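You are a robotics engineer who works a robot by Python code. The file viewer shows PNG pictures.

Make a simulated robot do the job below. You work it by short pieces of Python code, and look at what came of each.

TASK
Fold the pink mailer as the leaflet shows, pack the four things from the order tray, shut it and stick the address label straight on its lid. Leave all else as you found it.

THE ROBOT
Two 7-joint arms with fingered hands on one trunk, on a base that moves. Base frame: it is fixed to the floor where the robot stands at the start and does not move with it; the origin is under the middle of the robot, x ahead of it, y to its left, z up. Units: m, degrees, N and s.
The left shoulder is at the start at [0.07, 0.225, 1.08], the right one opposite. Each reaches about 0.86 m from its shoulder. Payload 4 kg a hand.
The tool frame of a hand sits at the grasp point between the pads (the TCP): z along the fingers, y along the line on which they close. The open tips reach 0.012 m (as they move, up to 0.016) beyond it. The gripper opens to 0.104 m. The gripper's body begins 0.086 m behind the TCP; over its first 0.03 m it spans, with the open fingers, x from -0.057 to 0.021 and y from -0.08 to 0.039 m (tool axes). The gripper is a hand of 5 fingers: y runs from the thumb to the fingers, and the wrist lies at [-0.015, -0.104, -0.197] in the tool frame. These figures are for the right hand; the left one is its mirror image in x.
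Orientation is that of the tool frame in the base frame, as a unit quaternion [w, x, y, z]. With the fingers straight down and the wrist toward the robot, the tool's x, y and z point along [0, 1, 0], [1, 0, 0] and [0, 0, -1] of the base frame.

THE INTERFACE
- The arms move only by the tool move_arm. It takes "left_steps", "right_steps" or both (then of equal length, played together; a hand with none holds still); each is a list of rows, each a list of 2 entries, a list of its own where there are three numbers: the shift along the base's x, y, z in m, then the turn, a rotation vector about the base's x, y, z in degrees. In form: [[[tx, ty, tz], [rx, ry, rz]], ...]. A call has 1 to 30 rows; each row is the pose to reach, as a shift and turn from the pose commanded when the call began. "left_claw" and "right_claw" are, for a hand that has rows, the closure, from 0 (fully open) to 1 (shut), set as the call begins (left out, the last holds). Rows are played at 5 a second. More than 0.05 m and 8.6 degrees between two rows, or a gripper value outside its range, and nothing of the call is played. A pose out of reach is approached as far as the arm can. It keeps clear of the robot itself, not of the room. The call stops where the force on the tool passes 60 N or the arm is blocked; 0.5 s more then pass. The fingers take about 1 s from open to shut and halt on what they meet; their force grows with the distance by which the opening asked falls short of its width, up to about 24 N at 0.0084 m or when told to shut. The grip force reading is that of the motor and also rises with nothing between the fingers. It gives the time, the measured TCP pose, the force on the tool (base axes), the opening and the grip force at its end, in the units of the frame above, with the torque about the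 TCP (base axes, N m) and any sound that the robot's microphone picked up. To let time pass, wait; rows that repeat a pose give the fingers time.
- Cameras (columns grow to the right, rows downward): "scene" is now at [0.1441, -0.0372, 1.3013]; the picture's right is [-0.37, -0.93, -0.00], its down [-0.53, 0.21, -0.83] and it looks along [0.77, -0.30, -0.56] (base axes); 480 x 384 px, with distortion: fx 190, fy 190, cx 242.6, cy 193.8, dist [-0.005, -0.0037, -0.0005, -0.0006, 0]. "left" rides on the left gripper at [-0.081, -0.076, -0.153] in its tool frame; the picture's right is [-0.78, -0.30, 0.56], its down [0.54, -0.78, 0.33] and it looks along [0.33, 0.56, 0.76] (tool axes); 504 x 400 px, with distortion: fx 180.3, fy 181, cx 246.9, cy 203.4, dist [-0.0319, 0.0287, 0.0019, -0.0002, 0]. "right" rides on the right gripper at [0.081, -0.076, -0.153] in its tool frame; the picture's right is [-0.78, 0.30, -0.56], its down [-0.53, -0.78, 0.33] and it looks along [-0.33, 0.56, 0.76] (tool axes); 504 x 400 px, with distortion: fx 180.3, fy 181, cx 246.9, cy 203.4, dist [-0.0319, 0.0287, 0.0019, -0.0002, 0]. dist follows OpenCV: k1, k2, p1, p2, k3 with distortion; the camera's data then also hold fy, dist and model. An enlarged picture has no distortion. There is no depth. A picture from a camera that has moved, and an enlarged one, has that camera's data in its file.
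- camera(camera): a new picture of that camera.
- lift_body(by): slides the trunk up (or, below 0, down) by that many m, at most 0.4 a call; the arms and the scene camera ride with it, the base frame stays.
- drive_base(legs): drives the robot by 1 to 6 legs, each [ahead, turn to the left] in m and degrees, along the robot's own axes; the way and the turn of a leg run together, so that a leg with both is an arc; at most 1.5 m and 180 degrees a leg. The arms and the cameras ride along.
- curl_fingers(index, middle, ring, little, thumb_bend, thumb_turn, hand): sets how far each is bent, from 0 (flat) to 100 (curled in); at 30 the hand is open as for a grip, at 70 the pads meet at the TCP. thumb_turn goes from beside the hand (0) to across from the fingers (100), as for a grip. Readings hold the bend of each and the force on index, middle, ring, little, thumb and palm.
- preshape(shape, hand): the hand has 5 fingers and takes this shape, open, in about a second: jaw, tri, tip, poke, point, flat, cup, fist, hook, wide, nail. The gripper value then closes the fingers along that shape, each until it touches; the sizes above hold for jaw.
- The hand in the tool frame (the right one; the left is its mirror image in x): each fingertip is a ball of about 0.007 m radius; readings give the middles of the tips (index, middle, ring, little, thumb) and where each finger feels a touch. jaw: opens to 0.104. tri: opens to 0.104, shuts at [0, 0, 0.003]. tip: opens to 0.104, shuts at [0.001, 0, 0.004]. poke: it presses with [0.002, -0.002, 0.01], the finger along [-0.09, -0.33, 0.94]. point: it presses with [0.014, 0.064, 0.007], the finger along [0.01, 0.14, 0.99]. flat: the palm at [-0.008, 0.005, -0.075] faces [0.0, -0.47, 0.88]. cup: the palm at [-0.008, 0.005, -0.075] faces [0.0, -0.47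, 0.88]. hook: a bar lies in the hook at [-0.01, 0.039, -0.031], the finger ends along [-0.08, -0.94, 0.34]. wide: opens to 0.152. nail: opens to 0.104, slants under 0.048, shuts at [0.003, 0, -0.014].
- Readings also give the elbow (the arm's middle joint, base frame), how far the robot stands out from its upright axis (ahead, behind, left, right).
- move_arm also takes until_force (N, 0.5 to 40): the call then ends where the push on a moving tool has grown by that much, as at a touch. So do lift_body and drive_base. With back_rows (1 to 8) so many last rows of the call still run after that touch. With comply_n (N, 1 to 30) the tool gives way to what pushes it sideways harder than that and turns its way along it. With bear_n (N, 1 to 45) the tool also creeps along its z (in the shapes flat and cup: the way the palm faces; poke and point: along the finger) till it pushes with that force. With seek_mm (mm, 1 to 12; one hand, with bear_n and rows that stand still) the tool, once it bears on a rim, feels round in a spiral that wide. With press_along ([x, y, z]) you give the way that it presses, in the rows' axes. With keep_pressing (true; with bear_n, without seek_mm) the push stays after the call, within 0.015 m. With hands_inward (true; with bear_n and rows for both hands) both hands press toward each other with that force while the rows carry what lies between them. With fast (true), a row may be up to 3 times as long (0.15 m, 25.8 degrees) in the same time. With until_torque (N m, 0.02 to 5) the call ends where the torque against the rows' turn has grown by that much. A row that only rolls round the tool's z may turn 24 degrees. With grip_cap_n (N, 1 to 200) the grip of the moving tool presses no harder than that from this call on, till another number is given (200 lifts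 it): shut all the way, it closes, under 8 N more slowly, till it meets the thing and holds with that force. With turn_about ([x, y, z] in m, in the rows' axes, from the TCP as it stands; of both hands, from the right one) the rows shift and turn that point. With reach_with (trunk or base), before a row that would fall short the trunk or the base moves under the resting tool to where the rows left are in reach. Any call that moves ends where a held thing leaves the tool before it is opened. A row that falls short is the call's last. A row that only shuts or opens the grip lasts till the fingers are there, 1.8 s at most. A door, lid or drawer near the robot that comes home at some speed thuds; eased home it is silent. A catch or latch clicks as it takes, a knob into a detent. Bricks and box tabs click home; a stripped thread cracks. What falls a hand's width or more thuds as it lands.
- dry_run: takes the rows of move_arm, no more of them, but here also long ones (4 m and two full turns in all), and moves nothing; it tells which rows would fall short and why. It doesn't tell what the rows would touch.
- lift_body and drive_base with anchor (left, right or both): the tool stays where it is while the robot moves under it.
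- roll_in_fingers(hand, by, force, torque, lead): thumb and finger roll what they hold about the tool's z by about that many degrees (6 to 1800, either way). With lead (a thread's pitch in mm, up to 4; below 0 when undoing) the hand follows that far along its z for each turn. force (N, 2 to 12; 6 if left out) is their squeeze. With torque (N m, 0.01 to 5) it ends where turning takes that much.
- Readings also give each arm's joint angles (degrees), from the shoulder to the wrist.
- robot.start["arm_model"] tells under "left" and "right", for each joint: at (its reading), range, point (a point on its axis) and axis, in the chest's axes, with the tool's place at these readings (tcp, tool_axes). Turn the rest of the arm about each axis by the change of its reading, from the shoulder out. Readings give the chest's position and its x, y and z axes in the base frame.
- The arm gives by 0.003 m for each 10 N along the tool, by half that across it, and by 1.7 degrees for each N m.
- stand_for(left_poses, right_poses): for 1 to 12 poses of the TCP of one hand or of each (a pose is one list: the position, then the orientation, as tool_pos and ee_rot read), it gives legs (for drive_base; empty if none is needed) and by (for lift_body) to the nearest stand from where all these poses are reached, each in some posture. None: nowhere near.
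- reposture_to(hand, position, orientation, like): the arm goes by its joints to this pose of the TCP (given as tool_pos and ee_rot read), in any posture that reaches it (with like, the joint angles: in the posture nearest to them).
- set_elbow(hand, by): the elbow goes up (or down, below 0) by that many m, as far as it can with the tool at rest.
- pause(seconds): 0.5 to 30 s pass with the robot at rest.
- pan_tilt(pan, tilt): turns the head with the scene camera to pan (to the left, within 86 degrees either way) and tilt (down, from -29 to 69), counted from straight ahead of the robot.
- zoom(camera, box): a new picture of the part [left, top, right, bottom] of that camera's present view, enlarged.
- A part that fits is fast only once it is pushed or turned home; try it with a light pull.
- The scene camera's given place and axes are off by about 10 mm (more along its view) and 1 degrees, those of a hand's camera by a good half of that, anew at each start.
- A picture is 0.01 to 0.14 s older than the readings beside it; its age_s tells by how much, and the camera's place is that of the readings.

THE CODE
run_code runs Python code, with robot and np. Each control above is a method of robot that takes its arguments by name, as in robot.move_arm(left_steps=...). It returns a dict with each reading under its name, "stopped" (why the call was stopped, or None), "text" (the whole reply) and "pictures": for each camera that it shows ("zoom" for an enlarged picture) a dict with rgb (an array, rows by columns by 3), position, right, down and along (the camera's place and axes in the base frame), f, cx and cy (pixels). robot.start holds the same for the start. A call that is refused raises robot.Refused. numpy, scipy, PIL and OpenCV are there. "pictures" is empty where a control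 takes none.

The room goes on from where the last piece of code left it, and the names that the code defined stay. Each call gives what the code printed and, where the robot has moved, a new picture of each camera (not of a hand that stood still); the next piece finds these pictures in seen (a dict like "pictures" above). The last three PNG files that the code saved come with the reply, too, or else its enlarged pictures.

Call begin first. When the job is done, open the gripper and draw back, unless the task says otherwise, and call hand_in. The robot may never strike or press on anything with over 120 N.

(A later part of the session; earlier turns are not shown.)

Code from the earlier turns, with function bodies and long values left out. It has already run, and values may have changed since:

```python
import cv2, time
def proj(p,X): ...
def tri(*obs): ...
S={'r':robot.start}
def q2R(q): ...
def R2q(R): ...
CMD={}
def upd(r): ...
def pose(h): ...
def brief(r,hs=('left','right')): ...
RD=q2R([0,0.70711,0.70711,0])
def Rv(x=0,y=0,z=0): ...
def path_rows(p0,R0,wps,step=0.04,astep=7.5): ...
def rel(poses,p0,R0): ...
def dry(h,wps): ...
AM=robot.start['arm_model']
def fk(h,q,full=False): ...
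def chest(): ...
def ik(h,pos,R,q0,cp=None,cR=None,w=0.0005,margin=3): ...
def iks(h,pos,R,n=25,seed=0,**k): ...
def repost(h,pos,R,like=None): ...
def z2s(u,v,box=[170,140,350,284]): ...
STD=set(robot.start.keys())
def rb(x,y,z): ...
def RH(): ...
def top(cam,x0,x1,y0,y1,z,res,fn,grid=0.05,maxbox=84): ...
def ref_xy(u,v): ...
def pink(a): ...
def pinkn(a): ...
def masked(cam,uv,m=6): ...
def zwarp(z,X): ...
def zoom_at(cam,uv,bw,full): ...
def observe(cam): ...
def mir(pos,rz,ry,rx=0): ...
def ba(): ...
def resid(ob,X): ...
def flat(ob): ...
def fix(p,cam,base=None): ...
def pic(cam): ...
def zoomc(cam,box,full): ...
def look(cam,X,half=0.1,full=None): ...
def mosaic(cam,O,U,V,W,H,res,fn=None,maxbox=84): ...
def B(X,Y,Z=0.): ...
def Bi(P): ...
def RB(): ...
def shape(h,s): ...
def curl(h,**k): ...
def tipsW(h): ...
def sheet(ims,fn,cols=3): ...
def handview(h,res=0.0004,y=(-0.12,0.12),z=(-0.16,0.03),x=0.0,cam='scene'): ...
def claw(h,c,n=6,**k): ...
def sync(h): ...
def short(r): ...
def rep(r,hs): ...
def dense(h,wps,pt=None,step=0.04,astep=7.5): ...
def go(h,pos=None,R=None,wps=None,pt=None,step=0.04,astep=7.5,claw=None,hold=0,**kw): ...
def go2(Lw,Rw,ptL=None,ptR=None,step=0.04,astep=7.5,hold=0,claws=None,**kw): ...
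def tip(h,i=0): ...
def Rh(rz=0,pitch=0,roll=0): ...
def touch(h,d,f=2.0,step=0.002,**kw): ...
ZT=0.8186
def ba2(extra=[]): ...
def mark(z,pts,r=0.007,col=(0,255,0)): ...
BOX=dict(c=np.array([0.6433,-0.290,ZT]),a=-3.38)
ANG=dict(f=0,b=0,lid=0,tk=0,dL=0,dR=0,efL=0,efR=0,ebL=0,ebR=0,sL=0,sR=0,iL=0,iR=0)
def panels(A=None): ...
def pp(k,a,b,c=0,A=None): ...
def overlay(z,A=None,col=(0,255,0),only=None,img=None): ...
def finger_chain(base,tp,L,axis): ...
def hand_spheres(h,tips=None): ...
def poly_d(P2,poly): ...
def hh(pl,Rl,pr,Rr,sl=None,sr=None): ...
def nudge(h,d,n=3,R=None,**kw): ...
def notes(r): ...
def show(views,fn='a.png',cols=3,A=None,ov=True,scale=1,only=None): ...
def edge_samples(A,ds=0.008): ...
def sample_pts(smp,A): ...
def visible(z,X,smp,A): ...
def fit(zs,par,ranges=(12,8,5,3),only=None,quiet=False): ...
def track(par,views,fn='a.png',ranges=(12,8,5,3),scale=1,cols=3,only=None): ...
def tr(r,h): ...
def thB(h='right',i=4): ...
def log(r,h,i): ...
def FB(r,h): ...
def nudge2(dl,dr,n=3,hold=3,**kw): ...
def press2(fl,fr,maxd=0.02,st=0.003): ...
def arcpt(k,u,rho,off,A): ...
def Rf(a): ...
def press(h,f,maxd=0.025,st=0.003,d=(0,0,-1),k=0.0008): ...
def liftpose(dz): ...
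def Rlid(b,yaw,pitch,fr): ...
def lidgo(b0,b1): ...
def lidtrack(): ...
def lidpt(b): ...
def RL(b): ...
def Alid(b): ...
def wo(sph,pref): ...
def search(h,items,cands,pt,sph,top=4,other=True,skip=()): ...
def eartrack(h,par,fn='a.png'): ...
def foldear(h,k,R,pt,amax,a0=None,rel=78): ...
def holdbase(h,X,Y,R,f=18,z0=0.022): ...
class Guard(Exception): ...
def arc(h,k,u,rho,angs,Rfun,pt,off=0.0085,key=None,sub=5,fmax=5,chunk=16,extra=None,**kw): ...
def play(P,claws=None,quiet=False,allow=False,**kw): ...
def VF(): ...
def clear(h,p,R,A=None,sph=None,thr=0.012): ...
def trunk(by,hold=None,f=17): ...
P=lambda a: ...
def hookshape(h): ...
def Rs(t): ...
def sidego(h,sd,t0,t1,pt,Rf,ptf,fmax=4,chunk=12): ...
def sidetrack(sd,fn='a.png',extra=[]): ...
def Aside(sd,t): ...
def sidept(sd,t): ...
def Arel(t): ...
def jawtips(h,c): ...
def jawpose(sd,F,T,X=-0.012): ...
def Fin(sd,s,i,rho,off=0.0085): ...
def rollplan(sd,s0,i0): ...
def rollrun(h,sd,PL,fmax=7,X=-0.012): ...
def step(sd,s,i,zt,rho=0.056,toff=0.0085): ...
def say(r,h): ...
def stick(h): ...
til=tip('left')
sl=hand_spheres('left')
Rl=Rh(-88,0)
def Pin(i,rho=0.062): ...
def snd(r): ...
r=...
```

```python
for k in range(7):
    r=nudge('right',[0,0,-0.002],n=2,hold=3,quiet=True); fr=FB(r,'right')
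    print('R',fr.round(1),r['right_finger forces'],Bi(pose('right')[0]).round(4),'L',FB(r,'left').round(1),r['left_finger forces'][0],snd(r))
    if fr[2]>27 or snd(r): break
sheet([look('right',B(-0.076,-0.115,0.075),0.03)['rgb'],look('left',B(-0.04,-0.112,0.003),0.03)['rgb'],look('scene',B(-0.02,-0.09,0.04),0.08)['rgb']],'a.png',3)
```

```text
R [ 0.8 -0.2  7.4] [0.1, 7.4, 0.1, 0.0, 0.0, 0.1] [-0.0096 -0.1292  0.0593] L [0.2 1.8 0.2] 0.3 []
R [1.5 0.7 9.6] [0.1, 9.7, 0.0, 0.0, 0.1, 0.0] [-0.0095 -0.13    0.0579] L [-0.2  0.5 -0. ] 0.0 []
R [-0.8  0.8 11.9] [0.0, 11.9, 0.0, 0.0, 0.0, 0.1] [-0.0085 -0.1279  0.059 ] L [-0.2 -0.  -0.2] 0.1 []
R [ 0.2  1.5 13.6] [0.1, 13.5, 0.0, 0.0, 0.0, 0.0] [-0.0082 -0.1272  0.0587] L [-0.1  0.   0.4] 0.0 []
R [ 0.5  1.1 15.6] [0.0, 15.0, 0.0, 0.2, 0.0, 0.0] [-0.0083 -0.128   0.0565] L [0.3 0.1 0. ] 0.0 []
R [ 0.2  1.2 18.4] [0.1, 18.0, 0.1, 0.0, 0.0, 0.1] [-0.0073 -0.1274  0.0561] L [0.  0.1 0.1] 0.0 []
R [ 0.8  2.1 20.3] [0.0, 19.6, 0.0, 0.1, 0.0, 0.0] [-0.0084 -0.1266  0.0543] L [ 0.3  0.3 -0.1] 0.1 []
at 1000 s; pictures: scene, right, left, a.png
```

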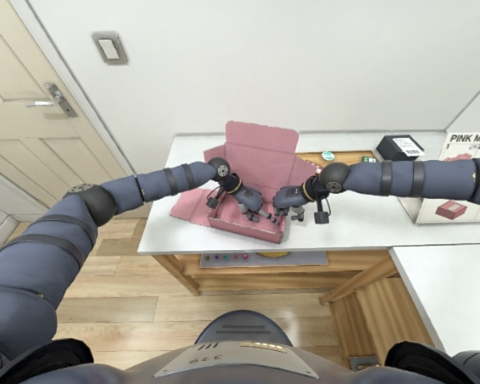

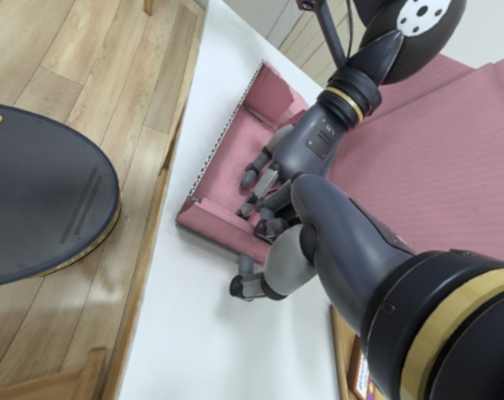

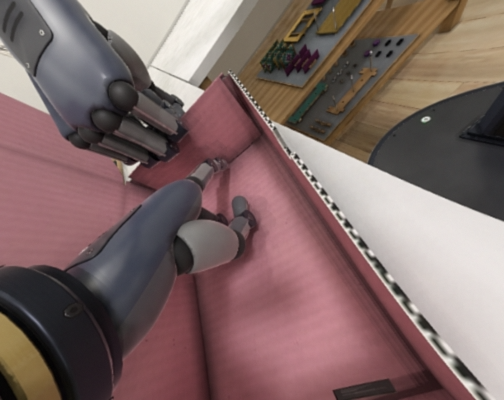

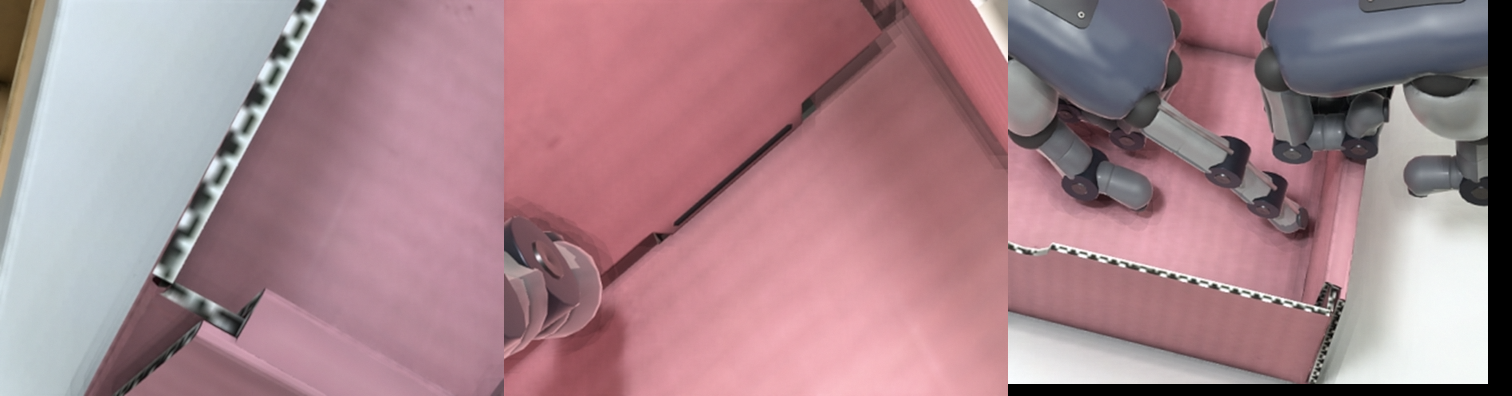

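```python
print(S['r']['left_bend'],S['r']['left_fingertips'][0],thB('left',0))
for k in range(6):
    r=nudge('right',[0,0,-0.002],n=2,hold=3,quiet=True); fr=FB(r,'right')
    print('R',fr.round(1),r['right_finger forces'],Bi(pose('right')[0]).round(4),'L',FB(r,'left').round(1),r['left_finger forces'][0],snd(r))
    if fr[2]>30 or snd(r): break
ims=[look('left',B(-0.04,-0.112,0.003),0.03)['rgb']]
if not snd(r):
  for k in range(4):
    r=nudge('left',[0,-0.002,0],n=2,hold=3,quiet=True)
    print('R',FB(r,'right').round(1),'L',FB(r,'left').round(1),r['left_finger forces'][0],thB('left',0),snd(r))
    if r['left_finger forces'][0]>4 or snd(r): break
sheet([look('right',B(-0.076,-0.115,0.075),0.03)['rgb']]+ims+[look('left',B(-0.04,-0.112,0.003),0.03)['rgb']],'a.png',3)
```

```text
[1.0, 100.0, 99.0, 100.0, 99.0, 87.0] [-0.0106, 0.0962, -0.0254] [-0.0116 -0.1089  0.0215]
R [ 1.1  2.4 21.9] [0.0, 21.8, 0.1, 0.0, 0.0, 0.1] [-0.0083 -0.1272  0.0557] L [-0.2  0.1  0.2] 0.0 []
R [ 0.2  2.4 23.9] [0.1, 23.3, 0.3, 0.0, 0.0, 0.1] [-0.0074 -0.1256  0.0545] L [-0.3  0.   0.2] 0.0 []
R [ 0.9  1.6 28. ] [0.0, 24.5, 2.0, 0.0, 0.1, 0.0] [-0.0075 -0.1254  0.0526] L [-0.1  0.5 -0. ] 0.0 []
R [-0.2  2.3 29.6] [0.0, 25.6, 3.0, 0.0, 0.1, 0.1] [-0.0074 -0.1254  0.0522] L [ 0.   0.1 -0.1] 0.0 []
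R [-0.1  2.3 33.4] [0.0, 26.9, 4.8, 0.0, 0.0, 0.0] [-0.0083 -0.1244  0.0521] L [ 0.   0.5 -0. ] 0.1 []
R [-0.1  2.1 33.1] L [ 0.2 -0.  -0.1] 0.1 [-0.0116 -0.1101  0.0215] []
R [-0.3  1.9 33. ] L [-0.1 -0.1 -0.2] 0.1 [-0.0125 -0.1121  0.0198] []
R [-0.5  1.8 32.4] L [ 0.   1.2 -0.3] 2.8 [-0.0132 -0.1152  0.0197] []
R [ 0.2  1.  32.6] L [-0.6  5.   0.5] 5.4 [-0.0133 -0.1123  0.0181] []
at 1011 s; pictures: scene, right, left, a.png
```

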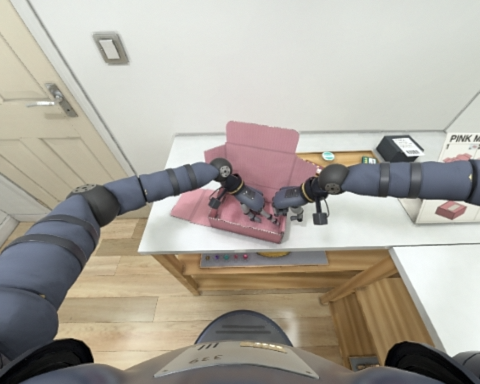

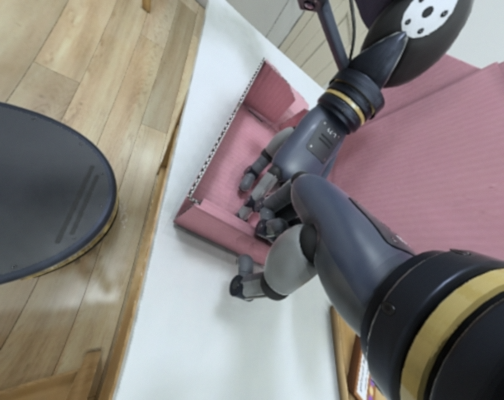

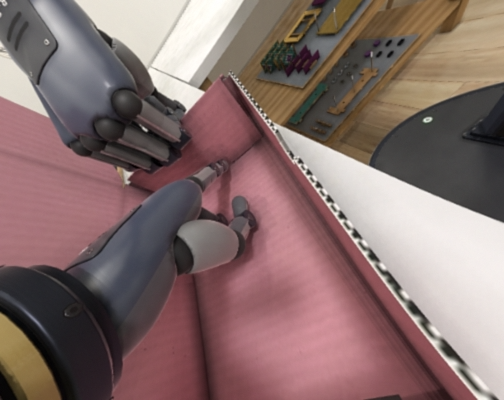

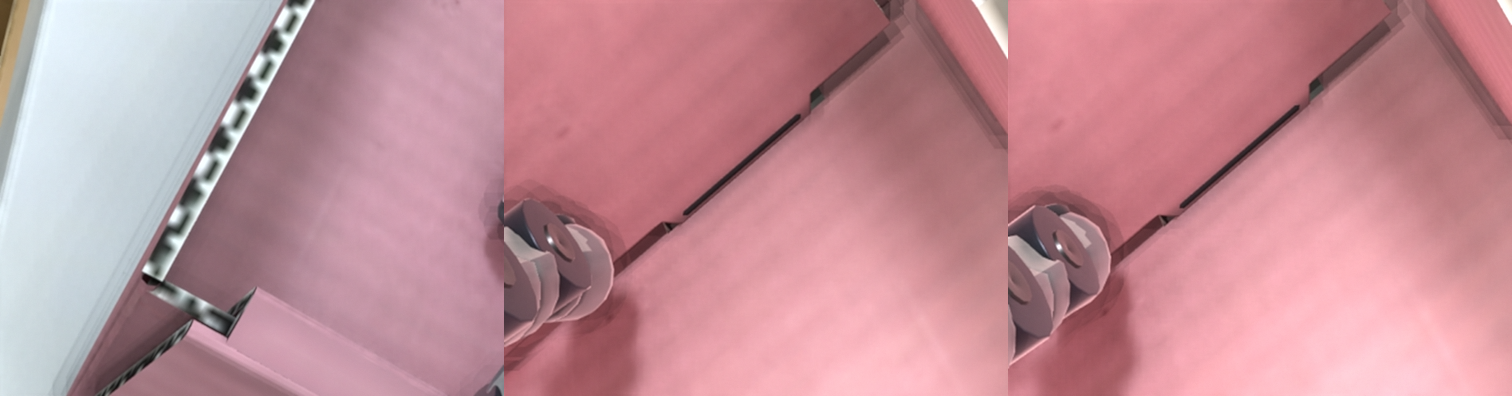

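```python
def tabview():
    z=look('left',B(-0.04,-0.116,0.003),0.018); return cv2.resize(z['rgb'],None,fx=1.15,fy=1.15,interpolation=cv2.INTER_CUBIC)
ims=[tabview()]
for k in range(4):
    r=nudge('right',[0,0,0.0045],n=2,hold=3,quiet=True); fr=FB(r,'right')
    print('R',fr.round(1),Bi(pose('right')[0]).round(4),'L',FB(r,'left').round(1),r['left_finger forces'][0],snd(r))
ims.append(tabview())
for k in range(3):
    if r['left_finger forces'][0]>3 or snd(r): break
    r=nudge('left',[0,-0.0015,0],n=2,hold=3,quiet=True)
    print('R',FB(r,'right').round(1),'L',FB(r,'left').round(1),r['left_finger forces'][0],thB('left',0),snd(r))
ims.append(tabview())
sheet(ims,'a.png',3)
```

```text
R [ 0.8  1.6 24.8] [-0.0069 -0.1256  0.0517] L [-0.7  5.6 -0.1] 5.4 []
R [ 1.   1.2 19.7] [-0.0091 -0.128   0.054 ] L [-1.4  5.3 -0. ] 5.2 []
R [ 0.5  0.3 14.6] [-0.0076 -0.1273  0.0552] L [-1.1  4.9 -0.1] 5.1 []
R [ 0.5 -1.2  9.6] [-0.008  -0.1299  0.0573] L [-0.4  2.9 -0.9] 3.1 []
at 1016 s; pictures: scene, right, a.png
```

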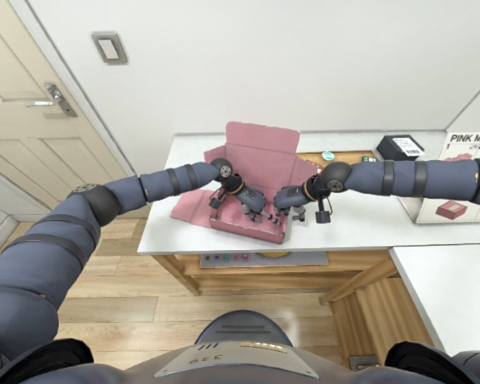

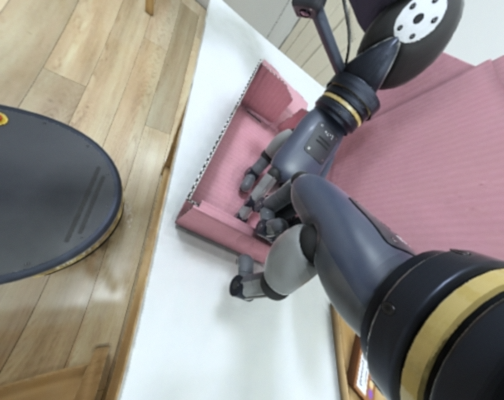

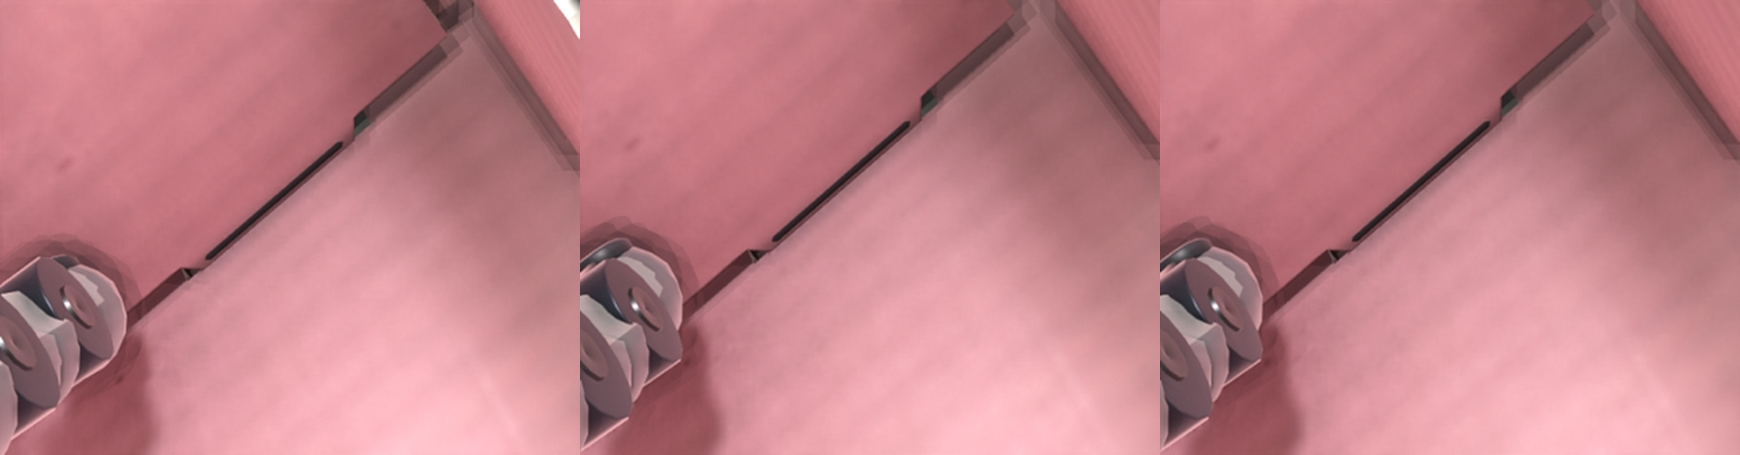

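```python
r=nudge('left',[0,0.015,0.002],n=4,quiet=True); print(snd(r))
ims=[tabview()]
r=nudge('right',[0,0,0.012],n=6,hold=4,quiet=True); print(FB(r,'right'),snd(r))
ims.append(tabview())
r=nudge('right',[0,-0.01,0.04],n=2,hold=2,quiet=True); print(FB(r,'right'),snd(r))
BOX['a']+=6; ANG.update(sR=88,iR=180)
zs=track(['x','y','a','f','b','lid'],[('scene',B(0.0,-0.02,0.05),0.26),('right',B(0,-0.1,0.06),0.16),('left',B(0,-0.11,0.04),0.14)],ranges=(25,16,10,6,3),fn='b.png')
sheet(ims+[look('right',B(-0.076,-0.115,0.075),0.03)['rgb']],'a.png',3)
```

```text
[]
[-0.1159 -0.1424 -0.1   ] []
[ 0.0223 -0.002   0.45  ] []
fit n=316 med=1.15px {'x': 555.0, 'y': -312.7, 'a': -17.1, 'f': 85.7, 'b': 78.1, 'lid': 5.9}
at 1022 s; pictures: scene, right, left, b.png, a.png
```

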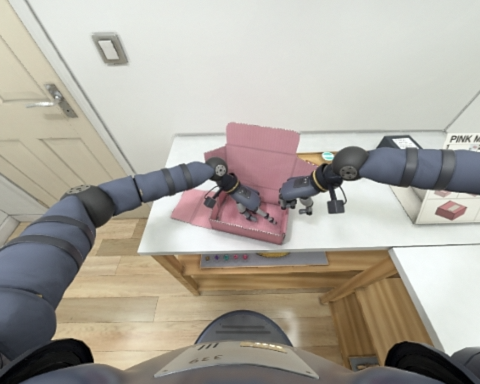

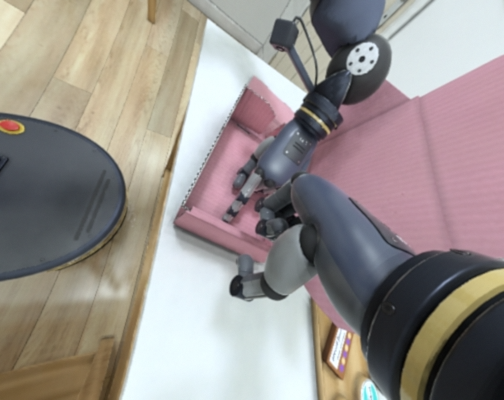

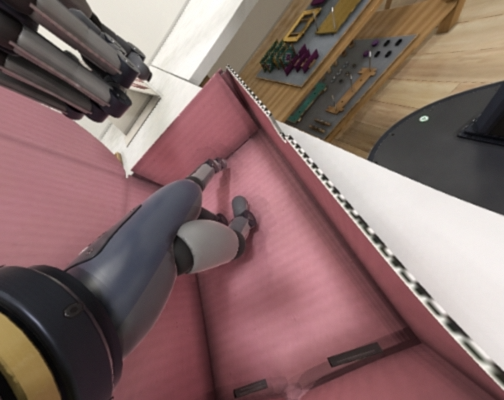

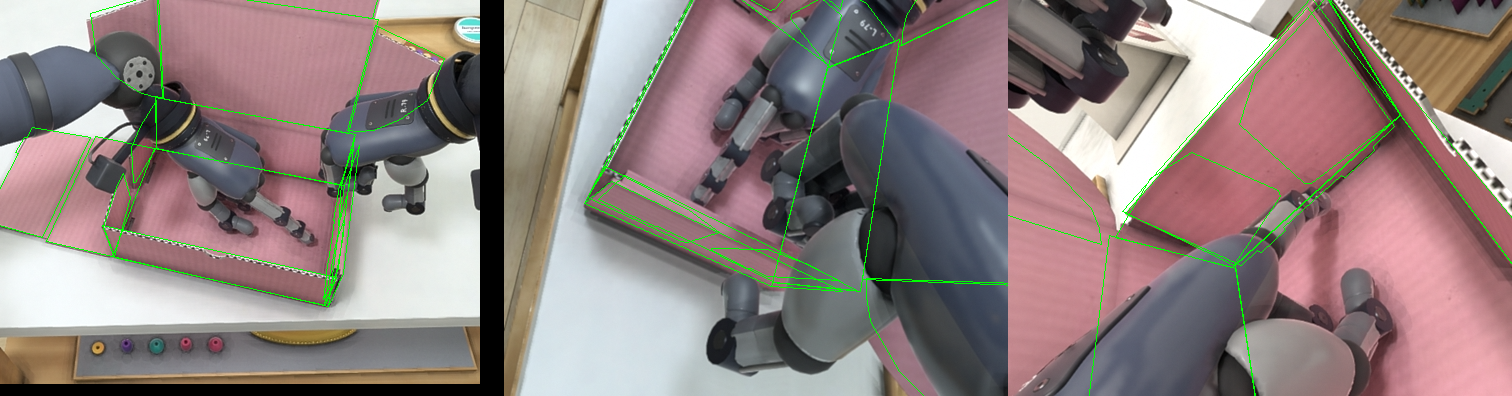

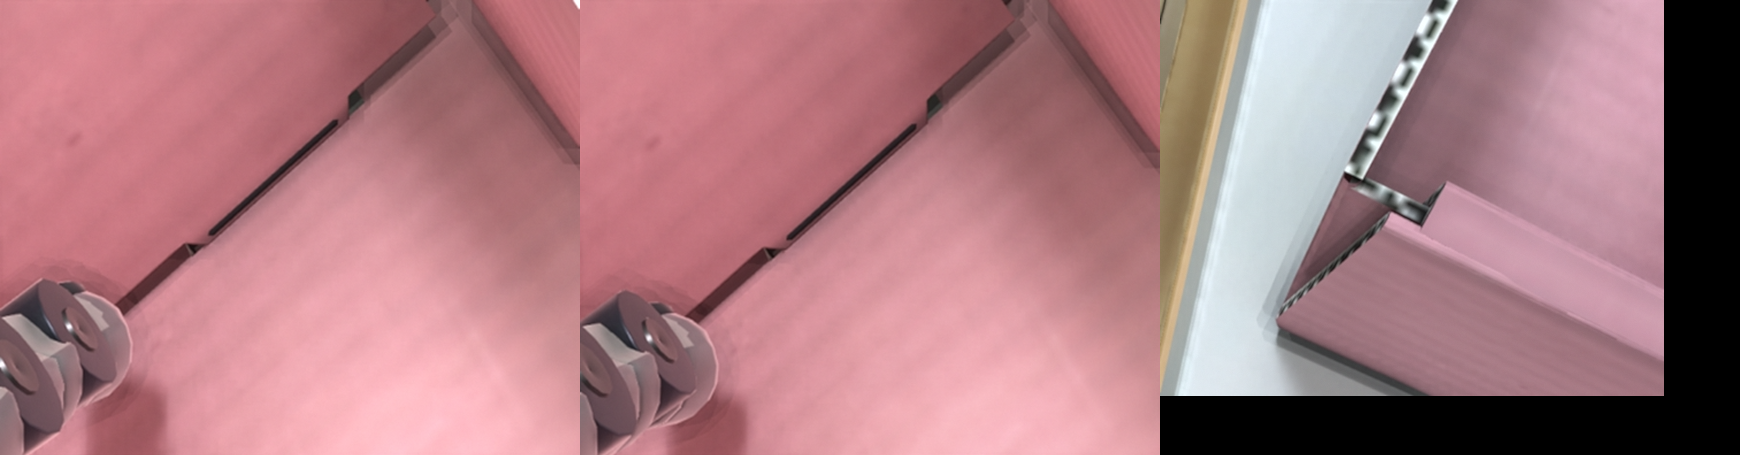

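```python
import re
SOUNDS=[]
def upd(r):
    S['r']={**S['r'],**r}
    for l in r['text'].split('\n'):
        if re.search('click|heard|sound|thud|crack|microph|noise',l): SOUNDS.append((r.get('time'),l)); print('   ** SOUND',l)
    return r
go('left',wps=[(CMD['left'][0]+RB().apply([-0.008,0.005,0.11]),None),(B(-0.06,0.16,0.17),Rh(-75,10))],step=0.025,quiet=True)
go('right',B(-0.04,-0.2,0.16),Rh(80,10),quiet=True)
ANG.update(b=85,lid=0)
def VA(): return [('scene',B(0.0,0.0,0.08),0.3),('right',B(0,-0.03,0.06),0.2),('left',B(0,0.03,0.06),0.2)]
zs=track(['x','y','a','f','b','lid','sR','dL','dR','efL','ebL'],VA(),ranges=(20,12,8,5,3))
sheet([look('left',B(0.0,-0.112,0.01),0.08)['rgb'],look('right',B(0.0,-0.112,0.07),0.09)['rgb'],look('scene',B(0.0,-0.1,0.04),0.1)['rgb']],'b.png',3)
```

```text
fit n=820 med=0.52px {'x': 554.5, 'y': -313.4, 'a': -17.1, 'f': 86.9, 'b': 85.9, 'lid': -1.0, 'sR': 90.0, 'dL': 16.9, 'dR': 0.7, 'efL': 84.8, 'ebL': 85.3}
at 1026 s; pictures: scene, right, left, a.png, b.png
```

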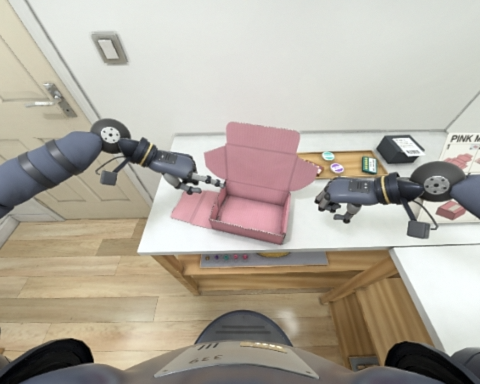

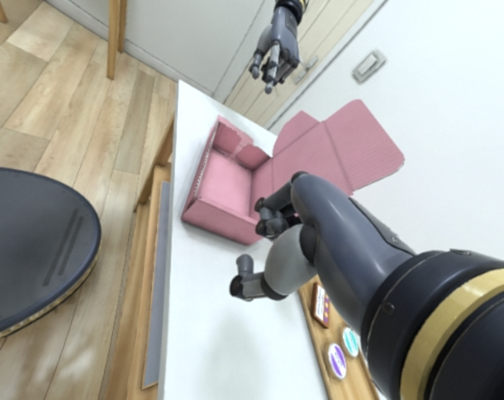

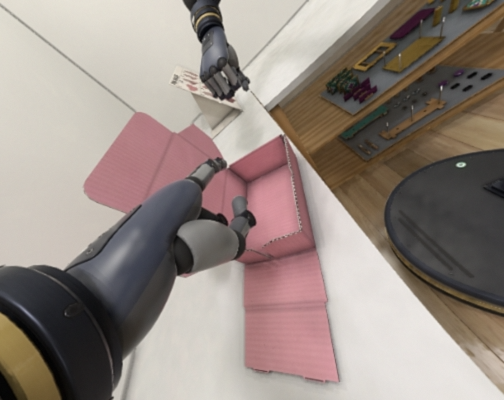

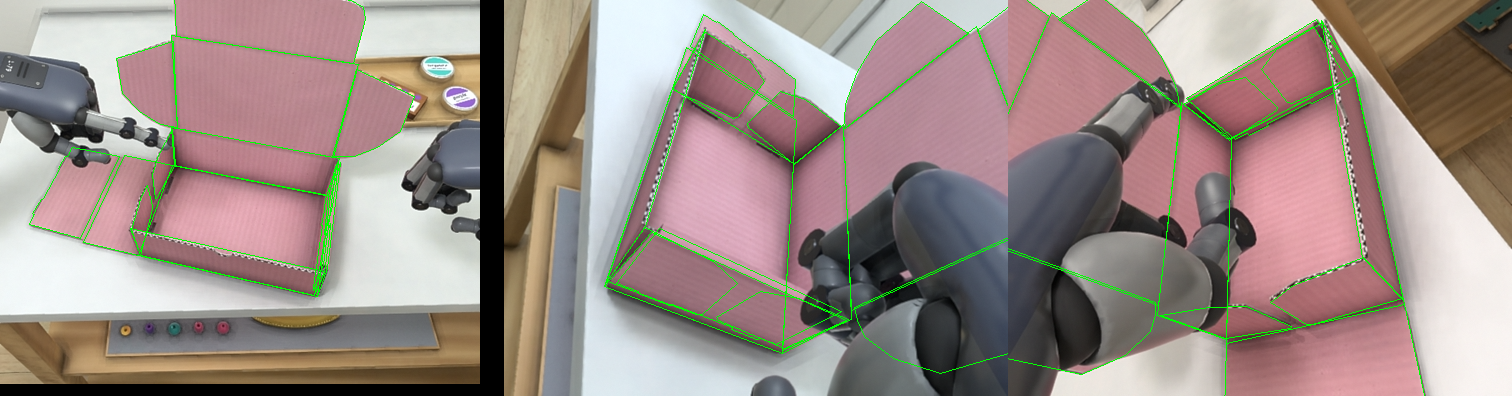

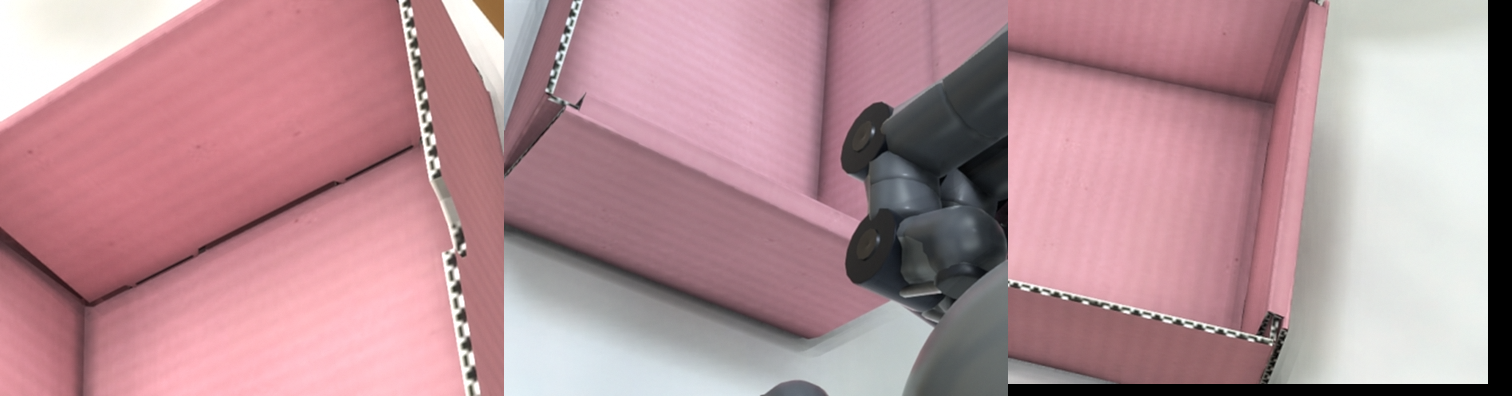

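```python
import inspect
z=look('scene',B(0,0,0.03),0.42)
sheet([overlay(z),look('left',B(0,0.1,0.03),0.3)['rgb']],'a.png',2)
```

```text
at 1026 s; pictures: a.png
```

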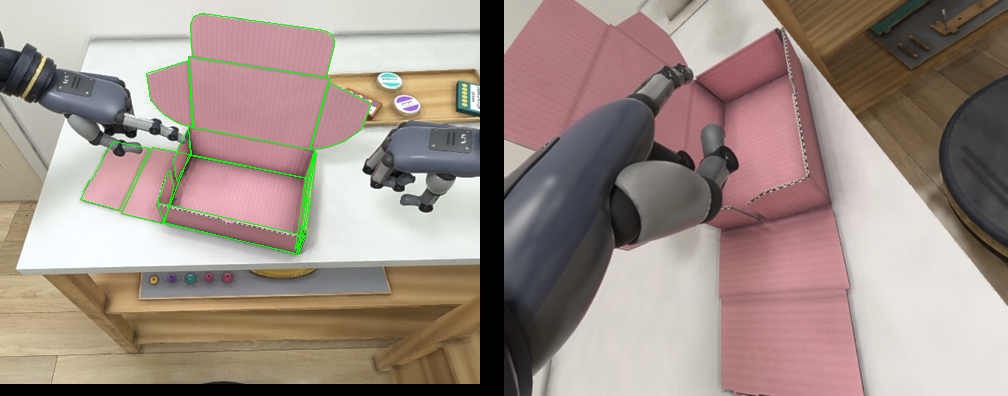

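```python
ptL=np.array(S['r']['left_fingertips'][0]); print(ptL)
sph=hand_spheres('left')
items=[({'dL':a},pp('dL',0.09,0.053,0.0085,{'dL':a})) for a in (17,5,-8)]
sp=(sph[0][[i for i,n in enumerate(sph[2]) if n!='idx2']],sph[1][[i for i,n in enumerate(sph[2]) if n!='idx2']],[n for n in sph[2] if n!='idx2'])
res=search('left',items,[(y,p,0) for y in(-75,-60,-45,-30,-15,0) for p in(10,20,30,40)],ptL,sp,top=8)
print(S['r']['left_joint angles'],S['r']['right_joint angles'],S['r']['chest position'])
```

```text
(h, k, u, rho, angs, Rfun, pt, off=0.0085, key=None, sub=5, fmax=5, chunk=16, extra=None, **kw)
(h, pos=None, R=None, wps=None, pt=None, step=0.04, astep=7.5, claw=None, hold=0, **kw)
(h, i=0)
[-0.0118  0.0954 -0.0248]
(14, (0, 40, 0), (0, 'dL', 'idx1+'))
(13, (-15, 40, 0), (0, 'dL', 'idx1+'))
(13, (0, 30, 0), (0, 'dL', 'idx1+'))
(12, (-15, 30, 0), (0, 'dL', 'idx1+'))
(12, (0, 20, 0), (0, 'dL', 'idx1+'))
(10, (-30, 40, 0), (0, 'dL', 'idx1+'))
(10, (-15, 20, 0), (0, 'dL', 'idx1+'))
(10, (0, 10, 0), (0, 'dL', 'idx1+'))
[71.0, 57.8, -73.3, 107.0, 114.5, -59.5, -49.9] [97.0, 82.7, -108.3, 128.1, 108.8, -38.0, -34.9] [0.0735, -0.2561, 1.2054]
at 1026 s; pictures: none, as the robot has not moved
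```

```python
R1=Rh(-35,20)
p0=pp('dL',0.09,0.053,0.025)
print(clear('left',p0-R1.apply(ptL),R1,thr=0.03))
go('left',p0,R1,pt=ptL,step=0.02,hold=3)
ptL=np.array(S['r']['left_fingertips'][0]); print(ptL)
go('left',pp('dL',0.09,0.053,0.0085),R1,pt=ptL,step=0.004,hold=3)
arc('left','dL',0.09,0.053,[8,0,-8,-14],lambda a:R1,ptL,off=-0.0085,fmax=3,chunk=8)
zs=track(['x','y','a','b','lid','dL','dR'],[('scene',B(0.05,0.0,0.12),0.3),('left',pp('dL',0.07,0.02),0.16),('right',pp('dL',0.07,0.02),0.2)])
print(BOX,ANG)
```

```text
{'dL': (17, 'idx2+')}
t1028 | l tcpB [-0.0064  0.2054  0.1165] idxB [0.0531 0.1492 0.1726] F [ 0.3  0.2 -0.4] ff [0.0, 0.0, 0.1, 0.0, 0.0, 0.0] w 0.0509 
[-0.0118  0.0954 -0.0248]
t1030 | l tcpB [0.0072 0.2114 0.1154] idxB [0.0668 0.1553 0.1717] F [-0.3 -0.2 -0.3] ff [0.3, 0.0, 0.0, 0.0, 0.1, 0.1] w 0.0503 
dL 12:- 8:- 0:i0.3 -8:- -14:- | other [-0.3 -0.5 -0. ]
fit n=679 med=0.91px {'x': 566.4, 'y': -307.2, 'a': -23.0, 'b': 85.5, 'lid': -1.5, 'dL': 15.2, 'dR': -2.1}
{'c': array([ 0.5664, -0.3072,  0.8186]), 'a': -23.044788619311504} {'f': 86.92242085641867, 'b': 85.46802864786521, 'lid': -1.4770627698432797, 'tk': 0, 'dL': 15.23281085770775, 'dR': -2.0503150807451007, 'efL': 84.76279406360159, 'efR': 88.3418677479633, 'ebL': 85.25920041568556, 'ebR': 89.06955878420798, 'sL': 0.8415085373659238, 'sR': 89.98700432735319, 'iL': 0, 'iR': 180}
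at 1035 s; pictures: scene, left, a.png
```

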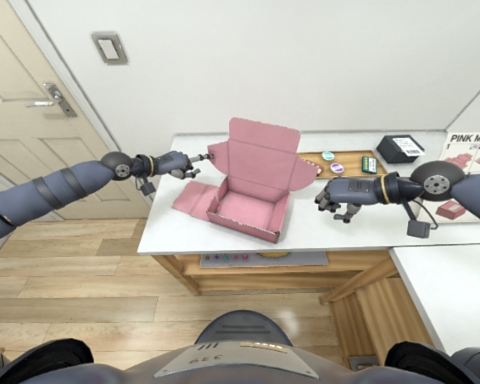

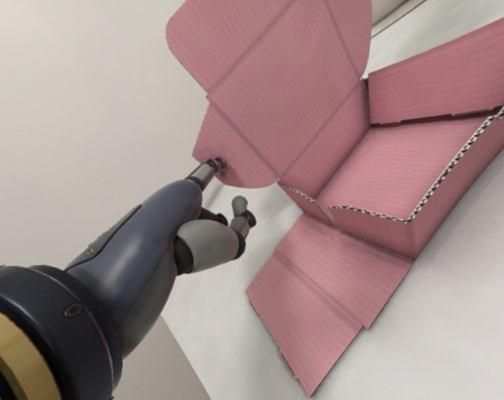

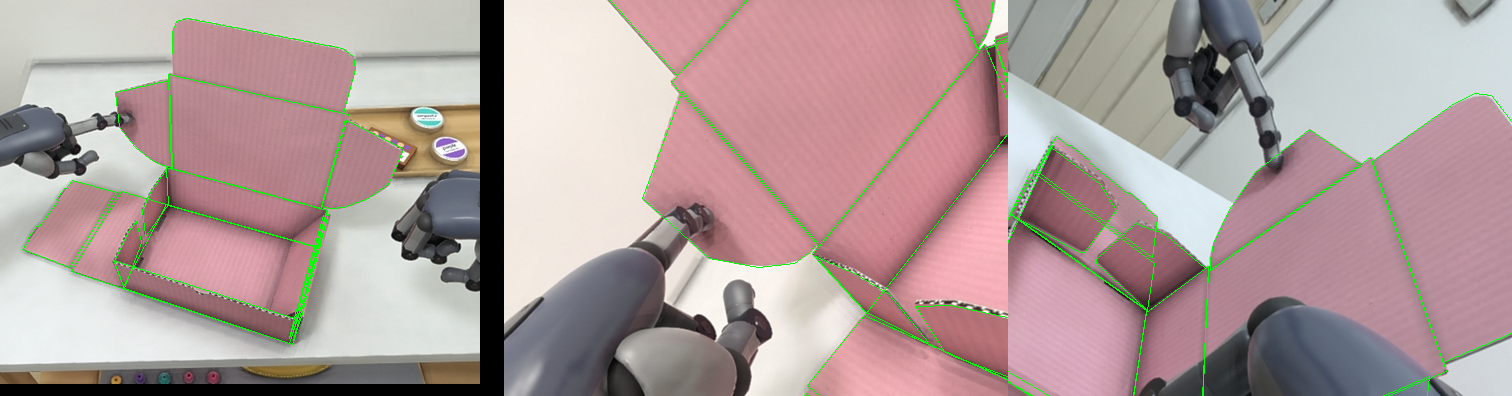

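```python
nudge('left',[-0.03,0.01,0.0],quiet=True)
p,R=CMD['left']; go('left',p+[-0.06,0.08,0.06],R,quiet=True)
shape('right','jaw')
im=top('scene',0.36,0.80,-0.55,0.16,ZT,0.0006,'b.png')
print(S['r']['text'])
```

```text
right jaw [33.0, 34.0, 35.0, 42.0, 34.0, 98.0] [[0.0063, 0.0538, 0.004], [-0.0112, 0.0549, 0.0044], [-0.0293, 0.0527, 0.0013], [-0.0434, 0.0469, -0.0141], [0.0019, -0.0583, 0.0018]] 0.0947
time: 1038.3
left_tool_pos: [0.5698, -0.0177, 0.992]
left_ee_rot: [0.165, 0.931, 0.32, 0.057]
left_contact_force: [-0.3, 0.1, -0.1]
left_ft_torque: [-0.02, -0.02, 0.03]
left_width: 0.0509
left_gripper_force: 0.2
left_shape: fingers
left_bend: [0.0, 100.0, 99.0, 100.0, 99.0, 87.0]
left_finger forces: [0.0, 0.0, 0.1, 0.1, 0.0, 0.0]
left_fingertips: [[-0.0118, 0.0954, -0.0248], [0.0105, -0.0075, -0.0575], [0.0247, -0.0096, -0.0619], [0.0365, -0.0104, -0.0664], [-0.0174, 0.0314, -0.0262]]
left_joint angles: [63.4, 84.9, -73.9, 117.6, 111.5, -28.7, -34.1]
left_elbow: [0.2222, 0.2897, 1.1877]
right_tool_pos: [0.4578, -0.4929, 0.9785]
right_ee_rot: [0.02, 0.23, 0.969, 0.086]
right_contact_force: [0.4, 0.0, -1.0]
right_ft_torque: [-0.01, 0.03, -0.02]
right_width: 0.0947
right_gripper_force: 0.1
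right_shape: jaw
right_bend: [33.0, 34.0, 35.0, 42.0, 34.0, 98.0]
right_finger forces: [0.0, 0.1, 0.0, 0.0, 0.0, 0.0]
right_fingertips: [[0.0063, 0.0538, 0.004], [-0.0112, 0.0549, 0.0044], [-0.0293, 0.0527, 0.0013], [-0.0434, 0.0469, -0.0141], [0.0019, -0.0583, 0.0018]]
right_joint angles: [97.3, 82.7, -108.1, 128.1, 108.9, -38.5, -34.5]
right_elbow: [0.1705, -0.8138, 1.2022]
trunk travel left (down, up): [-0.699, 0.241]
robot x, y, heading: [0.0741, -0.2566, -3.5]
stands out: [0.539, 0.27, 0.619, 0.619]
chest position: [0.0728, -0.2559, 1.2037]
chest axes: [[0.9982, -0.0598, 0.0], [0.0598, 0.9982, 0.0], [0.0, 0.0, 1.0]]
head pan, tilt: [0.0, 52.0]
at 1038 s; pictures: scene, right, left, b.png
```

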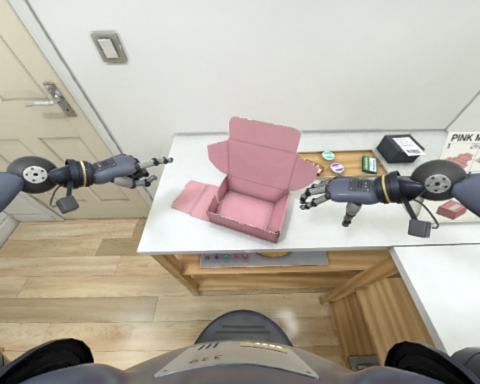

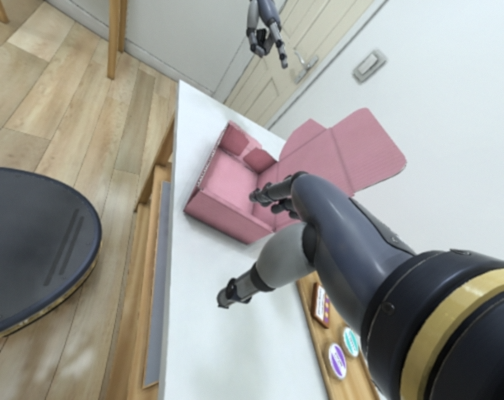

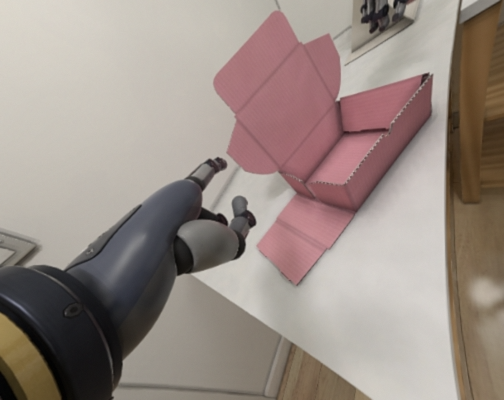

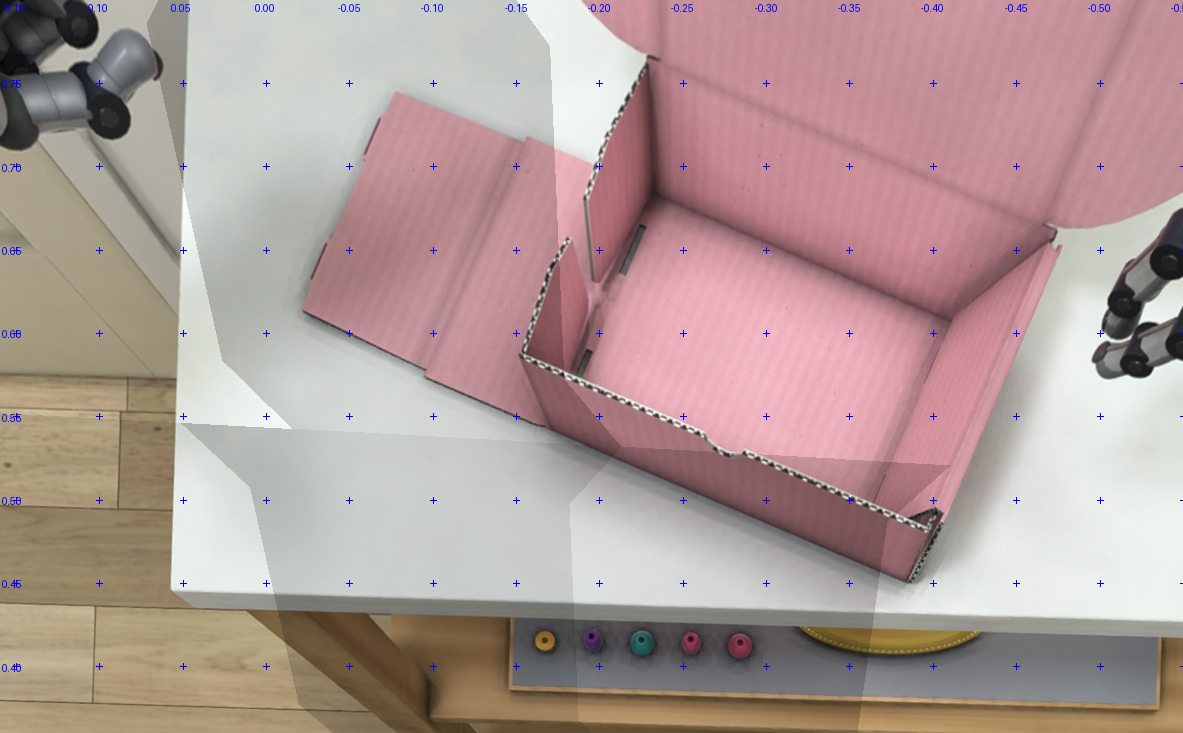

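```python
sv=dict(c=BOX['c'].copy(),a=BOX['a'])
def RsL(t): return Rh(-np.interp(t,[8,22],[82,82]),np.interp(t,[0,60],[28,22]))
thk=np.array([-0.0,-0.004,0.002])
for c,a in(((0.56,-0.19),15),((0.565,-0.18),12),((0.555,-0.185),20)):
    BOX['c']=np.array([*c,ZT]);BOX['a']=a
    print(c,a,'hook',pp('iL',-0.03,0.0635,-0.0085,Aside('L',0)).round(3),'corner',B(-0.078,0.1185,0).round(3))
    for nm,p,R in [('hook0',pp('iL',-0.03,0.0635,-0.0085,Aside('L',0)),RsL(0)),('hook50',sidept('L',50),RsL(50)),('hook150',sidept('L',150),RsL(150)),('jaw',*jawpose('L',*step('L',85,90,0.056)[2:])[:2]),('jaw2',*jawpose('L',*step('L',85,175,0.03)[2:])[:2]),('kn',B(0,0.1135,0.105),Rh(-90,-6))]:
        s=iks('left',p,R,n=10); print('  ',nm,(round(s[0][0]),s[0][1].round()) if s else None)
BOX.update(sv)
print(np.array(AM['left']['range']))
```

```text
(0.56, -0.19) 15 hook [0.462 0.059 0.811] corner [ 0.454 -0.096  0.819]
   hook0 (47, array([  50.,   85., -100.,   97.,    4.,   43.,   44.]))
   hook50 (26, array([-18.,  53.,  19., 118., 105., -66., -56.]))
   hook150 (24, array([ 16.,  55., -25., 120.,  86., -48., -33.]))
   jaw (35, array([  1.,  36.,   1., 109.,  97., -70., -62.]))
   jaw2 (31, array([ 30.,  51., -41., 113.,  71., -74., -29.]))
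   kn (29, array([ 35.,  51., -34., 115.,  78., -82., -27.]))
(0.565, -0.18) 12 hook [0.48  0.074 0.811] corner [ 0.464 -0.08   0.819]
   hook0 (50, array([ 50.,  83., -97.,  90.,  -1.,  49.,  49.]))
   hook50 (32, array([-16.,  62.,  13., 112., 115., -62., -64.]))
   hook150 (28, array([ 16.,  53., -23., 116.,  91., -53., -40.]))
   jaw (40, array([  5.,  46.,  -9., 104., 108., -65., -68.]))
   jaw2 (34, array([ 30.,  51., -39., 110.,  74., -76., -35.]))
   kn (32, array([ 36.,  52., -34., 112.,  81., -82., -33.]))
(0.555, -0.185) 20 hook [0.436 0.054 0.811] corner [ 0.441 -0.1    0.819]
   hook0 (40, array([  48.,   89., -103.,  104.,   14.,   38.,   35.]))
   hook50 (19, array([-25.,  48.,  26., 125., 100., -66., -51.]))
   hook150 (20, array([  5.,  10.,  10., 124.,  61., -91., -42.]))
   jaw (29, array([ -5.,  35.,   4., 115.,  94., -66., -59.]))
   jaw2 (27, array([ 27.,  53., -40., 117.,  68., -72., -22.]))
   kn (24, array([ 34.,  55., -35., 120.,  77., -77., -20.]))
[[ -66.  170.]
 [ -23.  147.]
 [-147.  147.]
 [   2.  144.]
 [-164.  164.]
 [-115.  115.]
 [-172.  172.]]
at 1038 s; pictures: none, as the robot has not moved
```

```python
go('left',np.array([0.47,0.16,1.03]),CMD['left'][1],quiet=True)
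Rf=Rh(0,0)
T=jawtips('right',0.6); sp=hand_spheres('right',T)
pg=B(-0.081,-0.04,0.062)
print(clear('right',pg,Rf,sph=sp,thr=0.03))
go('right',wps=[(B(-0.085,-0.12,0.17),Rh(30,5)),(B(-0.081,-0.04,0.125),Rf)],claw=0.6,hold=2)
print(S['r']['right_joint angles'],S['r']['right_fingertips'])
zs=track(['x','y','a','f','b'],VF())
print(BOX,ANG['f'])
```

```text
{'f': (19, 'th2-'), 'efR': (25, 'lit2+'), 'sR': (28, 'lit2+'), 'iR': (22, 'lit2-')}
t1042 | r tcpB [-0.0531 -0.1676  0.1651] idxB [-0.0444 -0.14    0.1644] F [ 0.1  1.1 -0.7] ff [0.0, 0.0, 0.0, 0.1, 0.0, 0.0] w 0.0427 
   >> right hand out of reach, approached as far as the arm can: row 4 (row 4: joint 4 at its end (1 is at the shoulder); short by 0.004 m and 2.0 degrees)
Traceback (most recent call last):
  File "code130", line 7, in <module>
    go('right',wps=[(B(-0.085,-0.12,0.17),Rh(30,5)),(B(-0.081,-0.04,0.125),Rf)],claw=0.6,hold=2)
    ~~^^^^^^^^^^^^^^^^^^^^^^^^^^^^^^^^^^^^^^^^^^^^^^^^^^^^^^^^^^^^^^^^^^^^^^^^^^^^^^^^^^^^^^^^^^
  File "code25", line 43, in go
    return play({h:P},{h:claw} if claw is not None else None,**kw)
  File "code80", line 5, in play
    if not allow and ('out of reach' in r['text'] or (r['stopped'] and 'until_force' not in kw)): raise Guard('short: '+str(r['stopped']))
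                                                                                                  ^^^^^^^^^^^^^^^^^^^^^^^^^^^^^^^^^^^^^^^^
Guard: short: None
at 1041 s; pictures: scene, right, left
```

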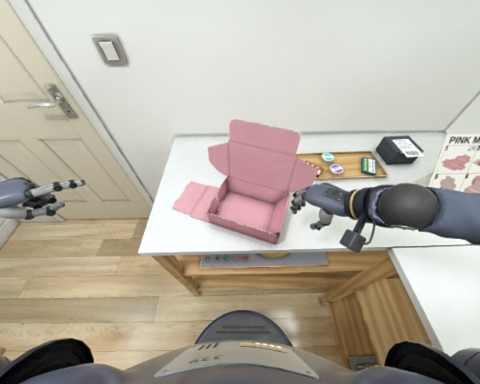

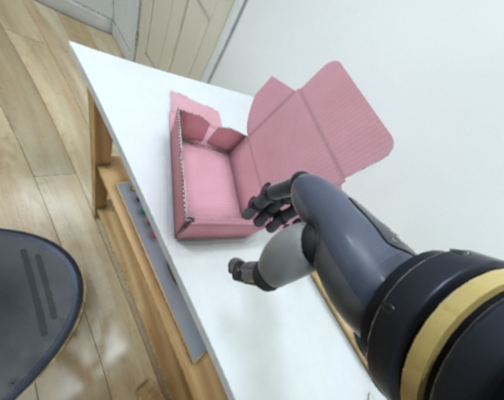

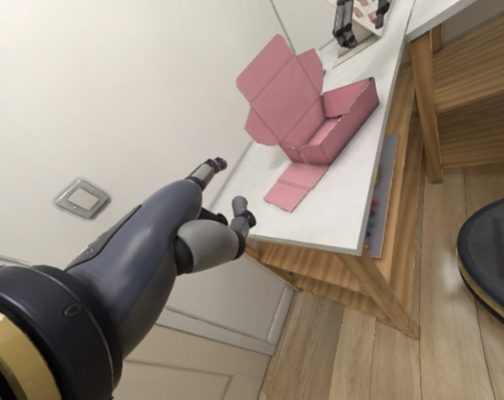

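```python
sync('right'); trunk(0.1)
dry('right',[(B(-0.085,-0.12,0.14),Rh(30,0)),(B(-0.081,-0.04,0.125),Rf),(pg,Rf)])
```

```text
chest [0.0713, -0.256, 1.3076] [72.9, 105.5, -101.4, 104.3, 158.4, -42.6, -97.4] [78.7, 70.2, -112.6, 136.5, 24.8, -36.5, 55.5]
every row is in reach
right fingertips at the last pose, as now bent (base frame): [[0.504, -0.318, 0.876], [0.497, -0.334, 0.876], [0.491, -0.349, 0.88], [0.487, -0.363, 0.892], [0.45, -0.302, 0.877]]
at 1044 s; pictures: scene
```

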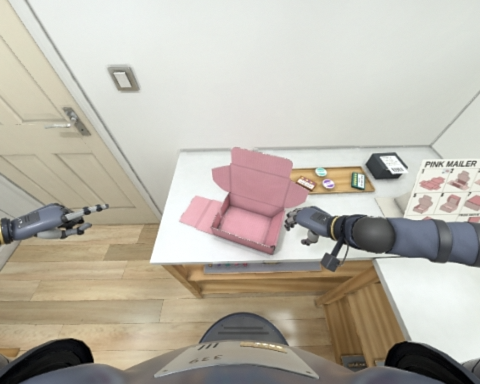

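```python
go('right',wps=[(B(-0.085,-0.12,0.14),Rh(30,0)),(B(-0.081,-0.04,0.115),Rf)],claw=0.6,hold=2)
print(S['r']['right_joint angles'],S['r']['right_fingertips'])
zs=track(['x','y','a','f','b'],[('scene',B(0.0,0,0.07),0.28),('right',B(-0.07,-0.03,0.05),0.15),('left',B(-0.07,0.0,0.04),0.25)])
print(BOX,ANG['f'])
dry('right',[(pg,Rf),(np.array([0.565,-0.178,ZT])+Rv(z=12).apply([-0.081,-0.04,0.062]),Rv(z=12)*RD)])
```

```text
t1046 | r tcpB [-0.0826 -0.0413  0.1147] idxB [-0.0547 -0.0349  0.1101] F [ 0.1 -0.   0.3] ff [0.0, 0.0, 0.0, 0.0, 0.0, 0.0] w 0.0417 
[57.3, 20.4, -94.9, 118.2, 21.9, -107.2, 113.4] [[0.0064, 0.0279, 0.0045], [-0.0109, 0.0278, 0.004], [-0.0268, 0.0287, -0.0001], [-0.0418, 0.0302, -0.013], [0.0004, -0.0278, 0.003]]
fit n=477 med=0.94px {'x': 566.7, 'y': -306.2, 'a': -23.3, 'f': 86.0, 'b': 85.0}
{'c': array([ 0.5667, -0.3062,  0.8186]), 'a': -23.34232625103293} 86.01069082317491
every row is in reach
right fingertips at the last pose, as now bent (base frame): [[0.522, -0.222, 0.877], [0.526, -0.239, 0.877], [0.529, -0.254, 0.881], [0.534, -0.269, 0.893], [0.468, -0.24, 0.877]]
at 1046 s; pictures: scene, right, a.png
```

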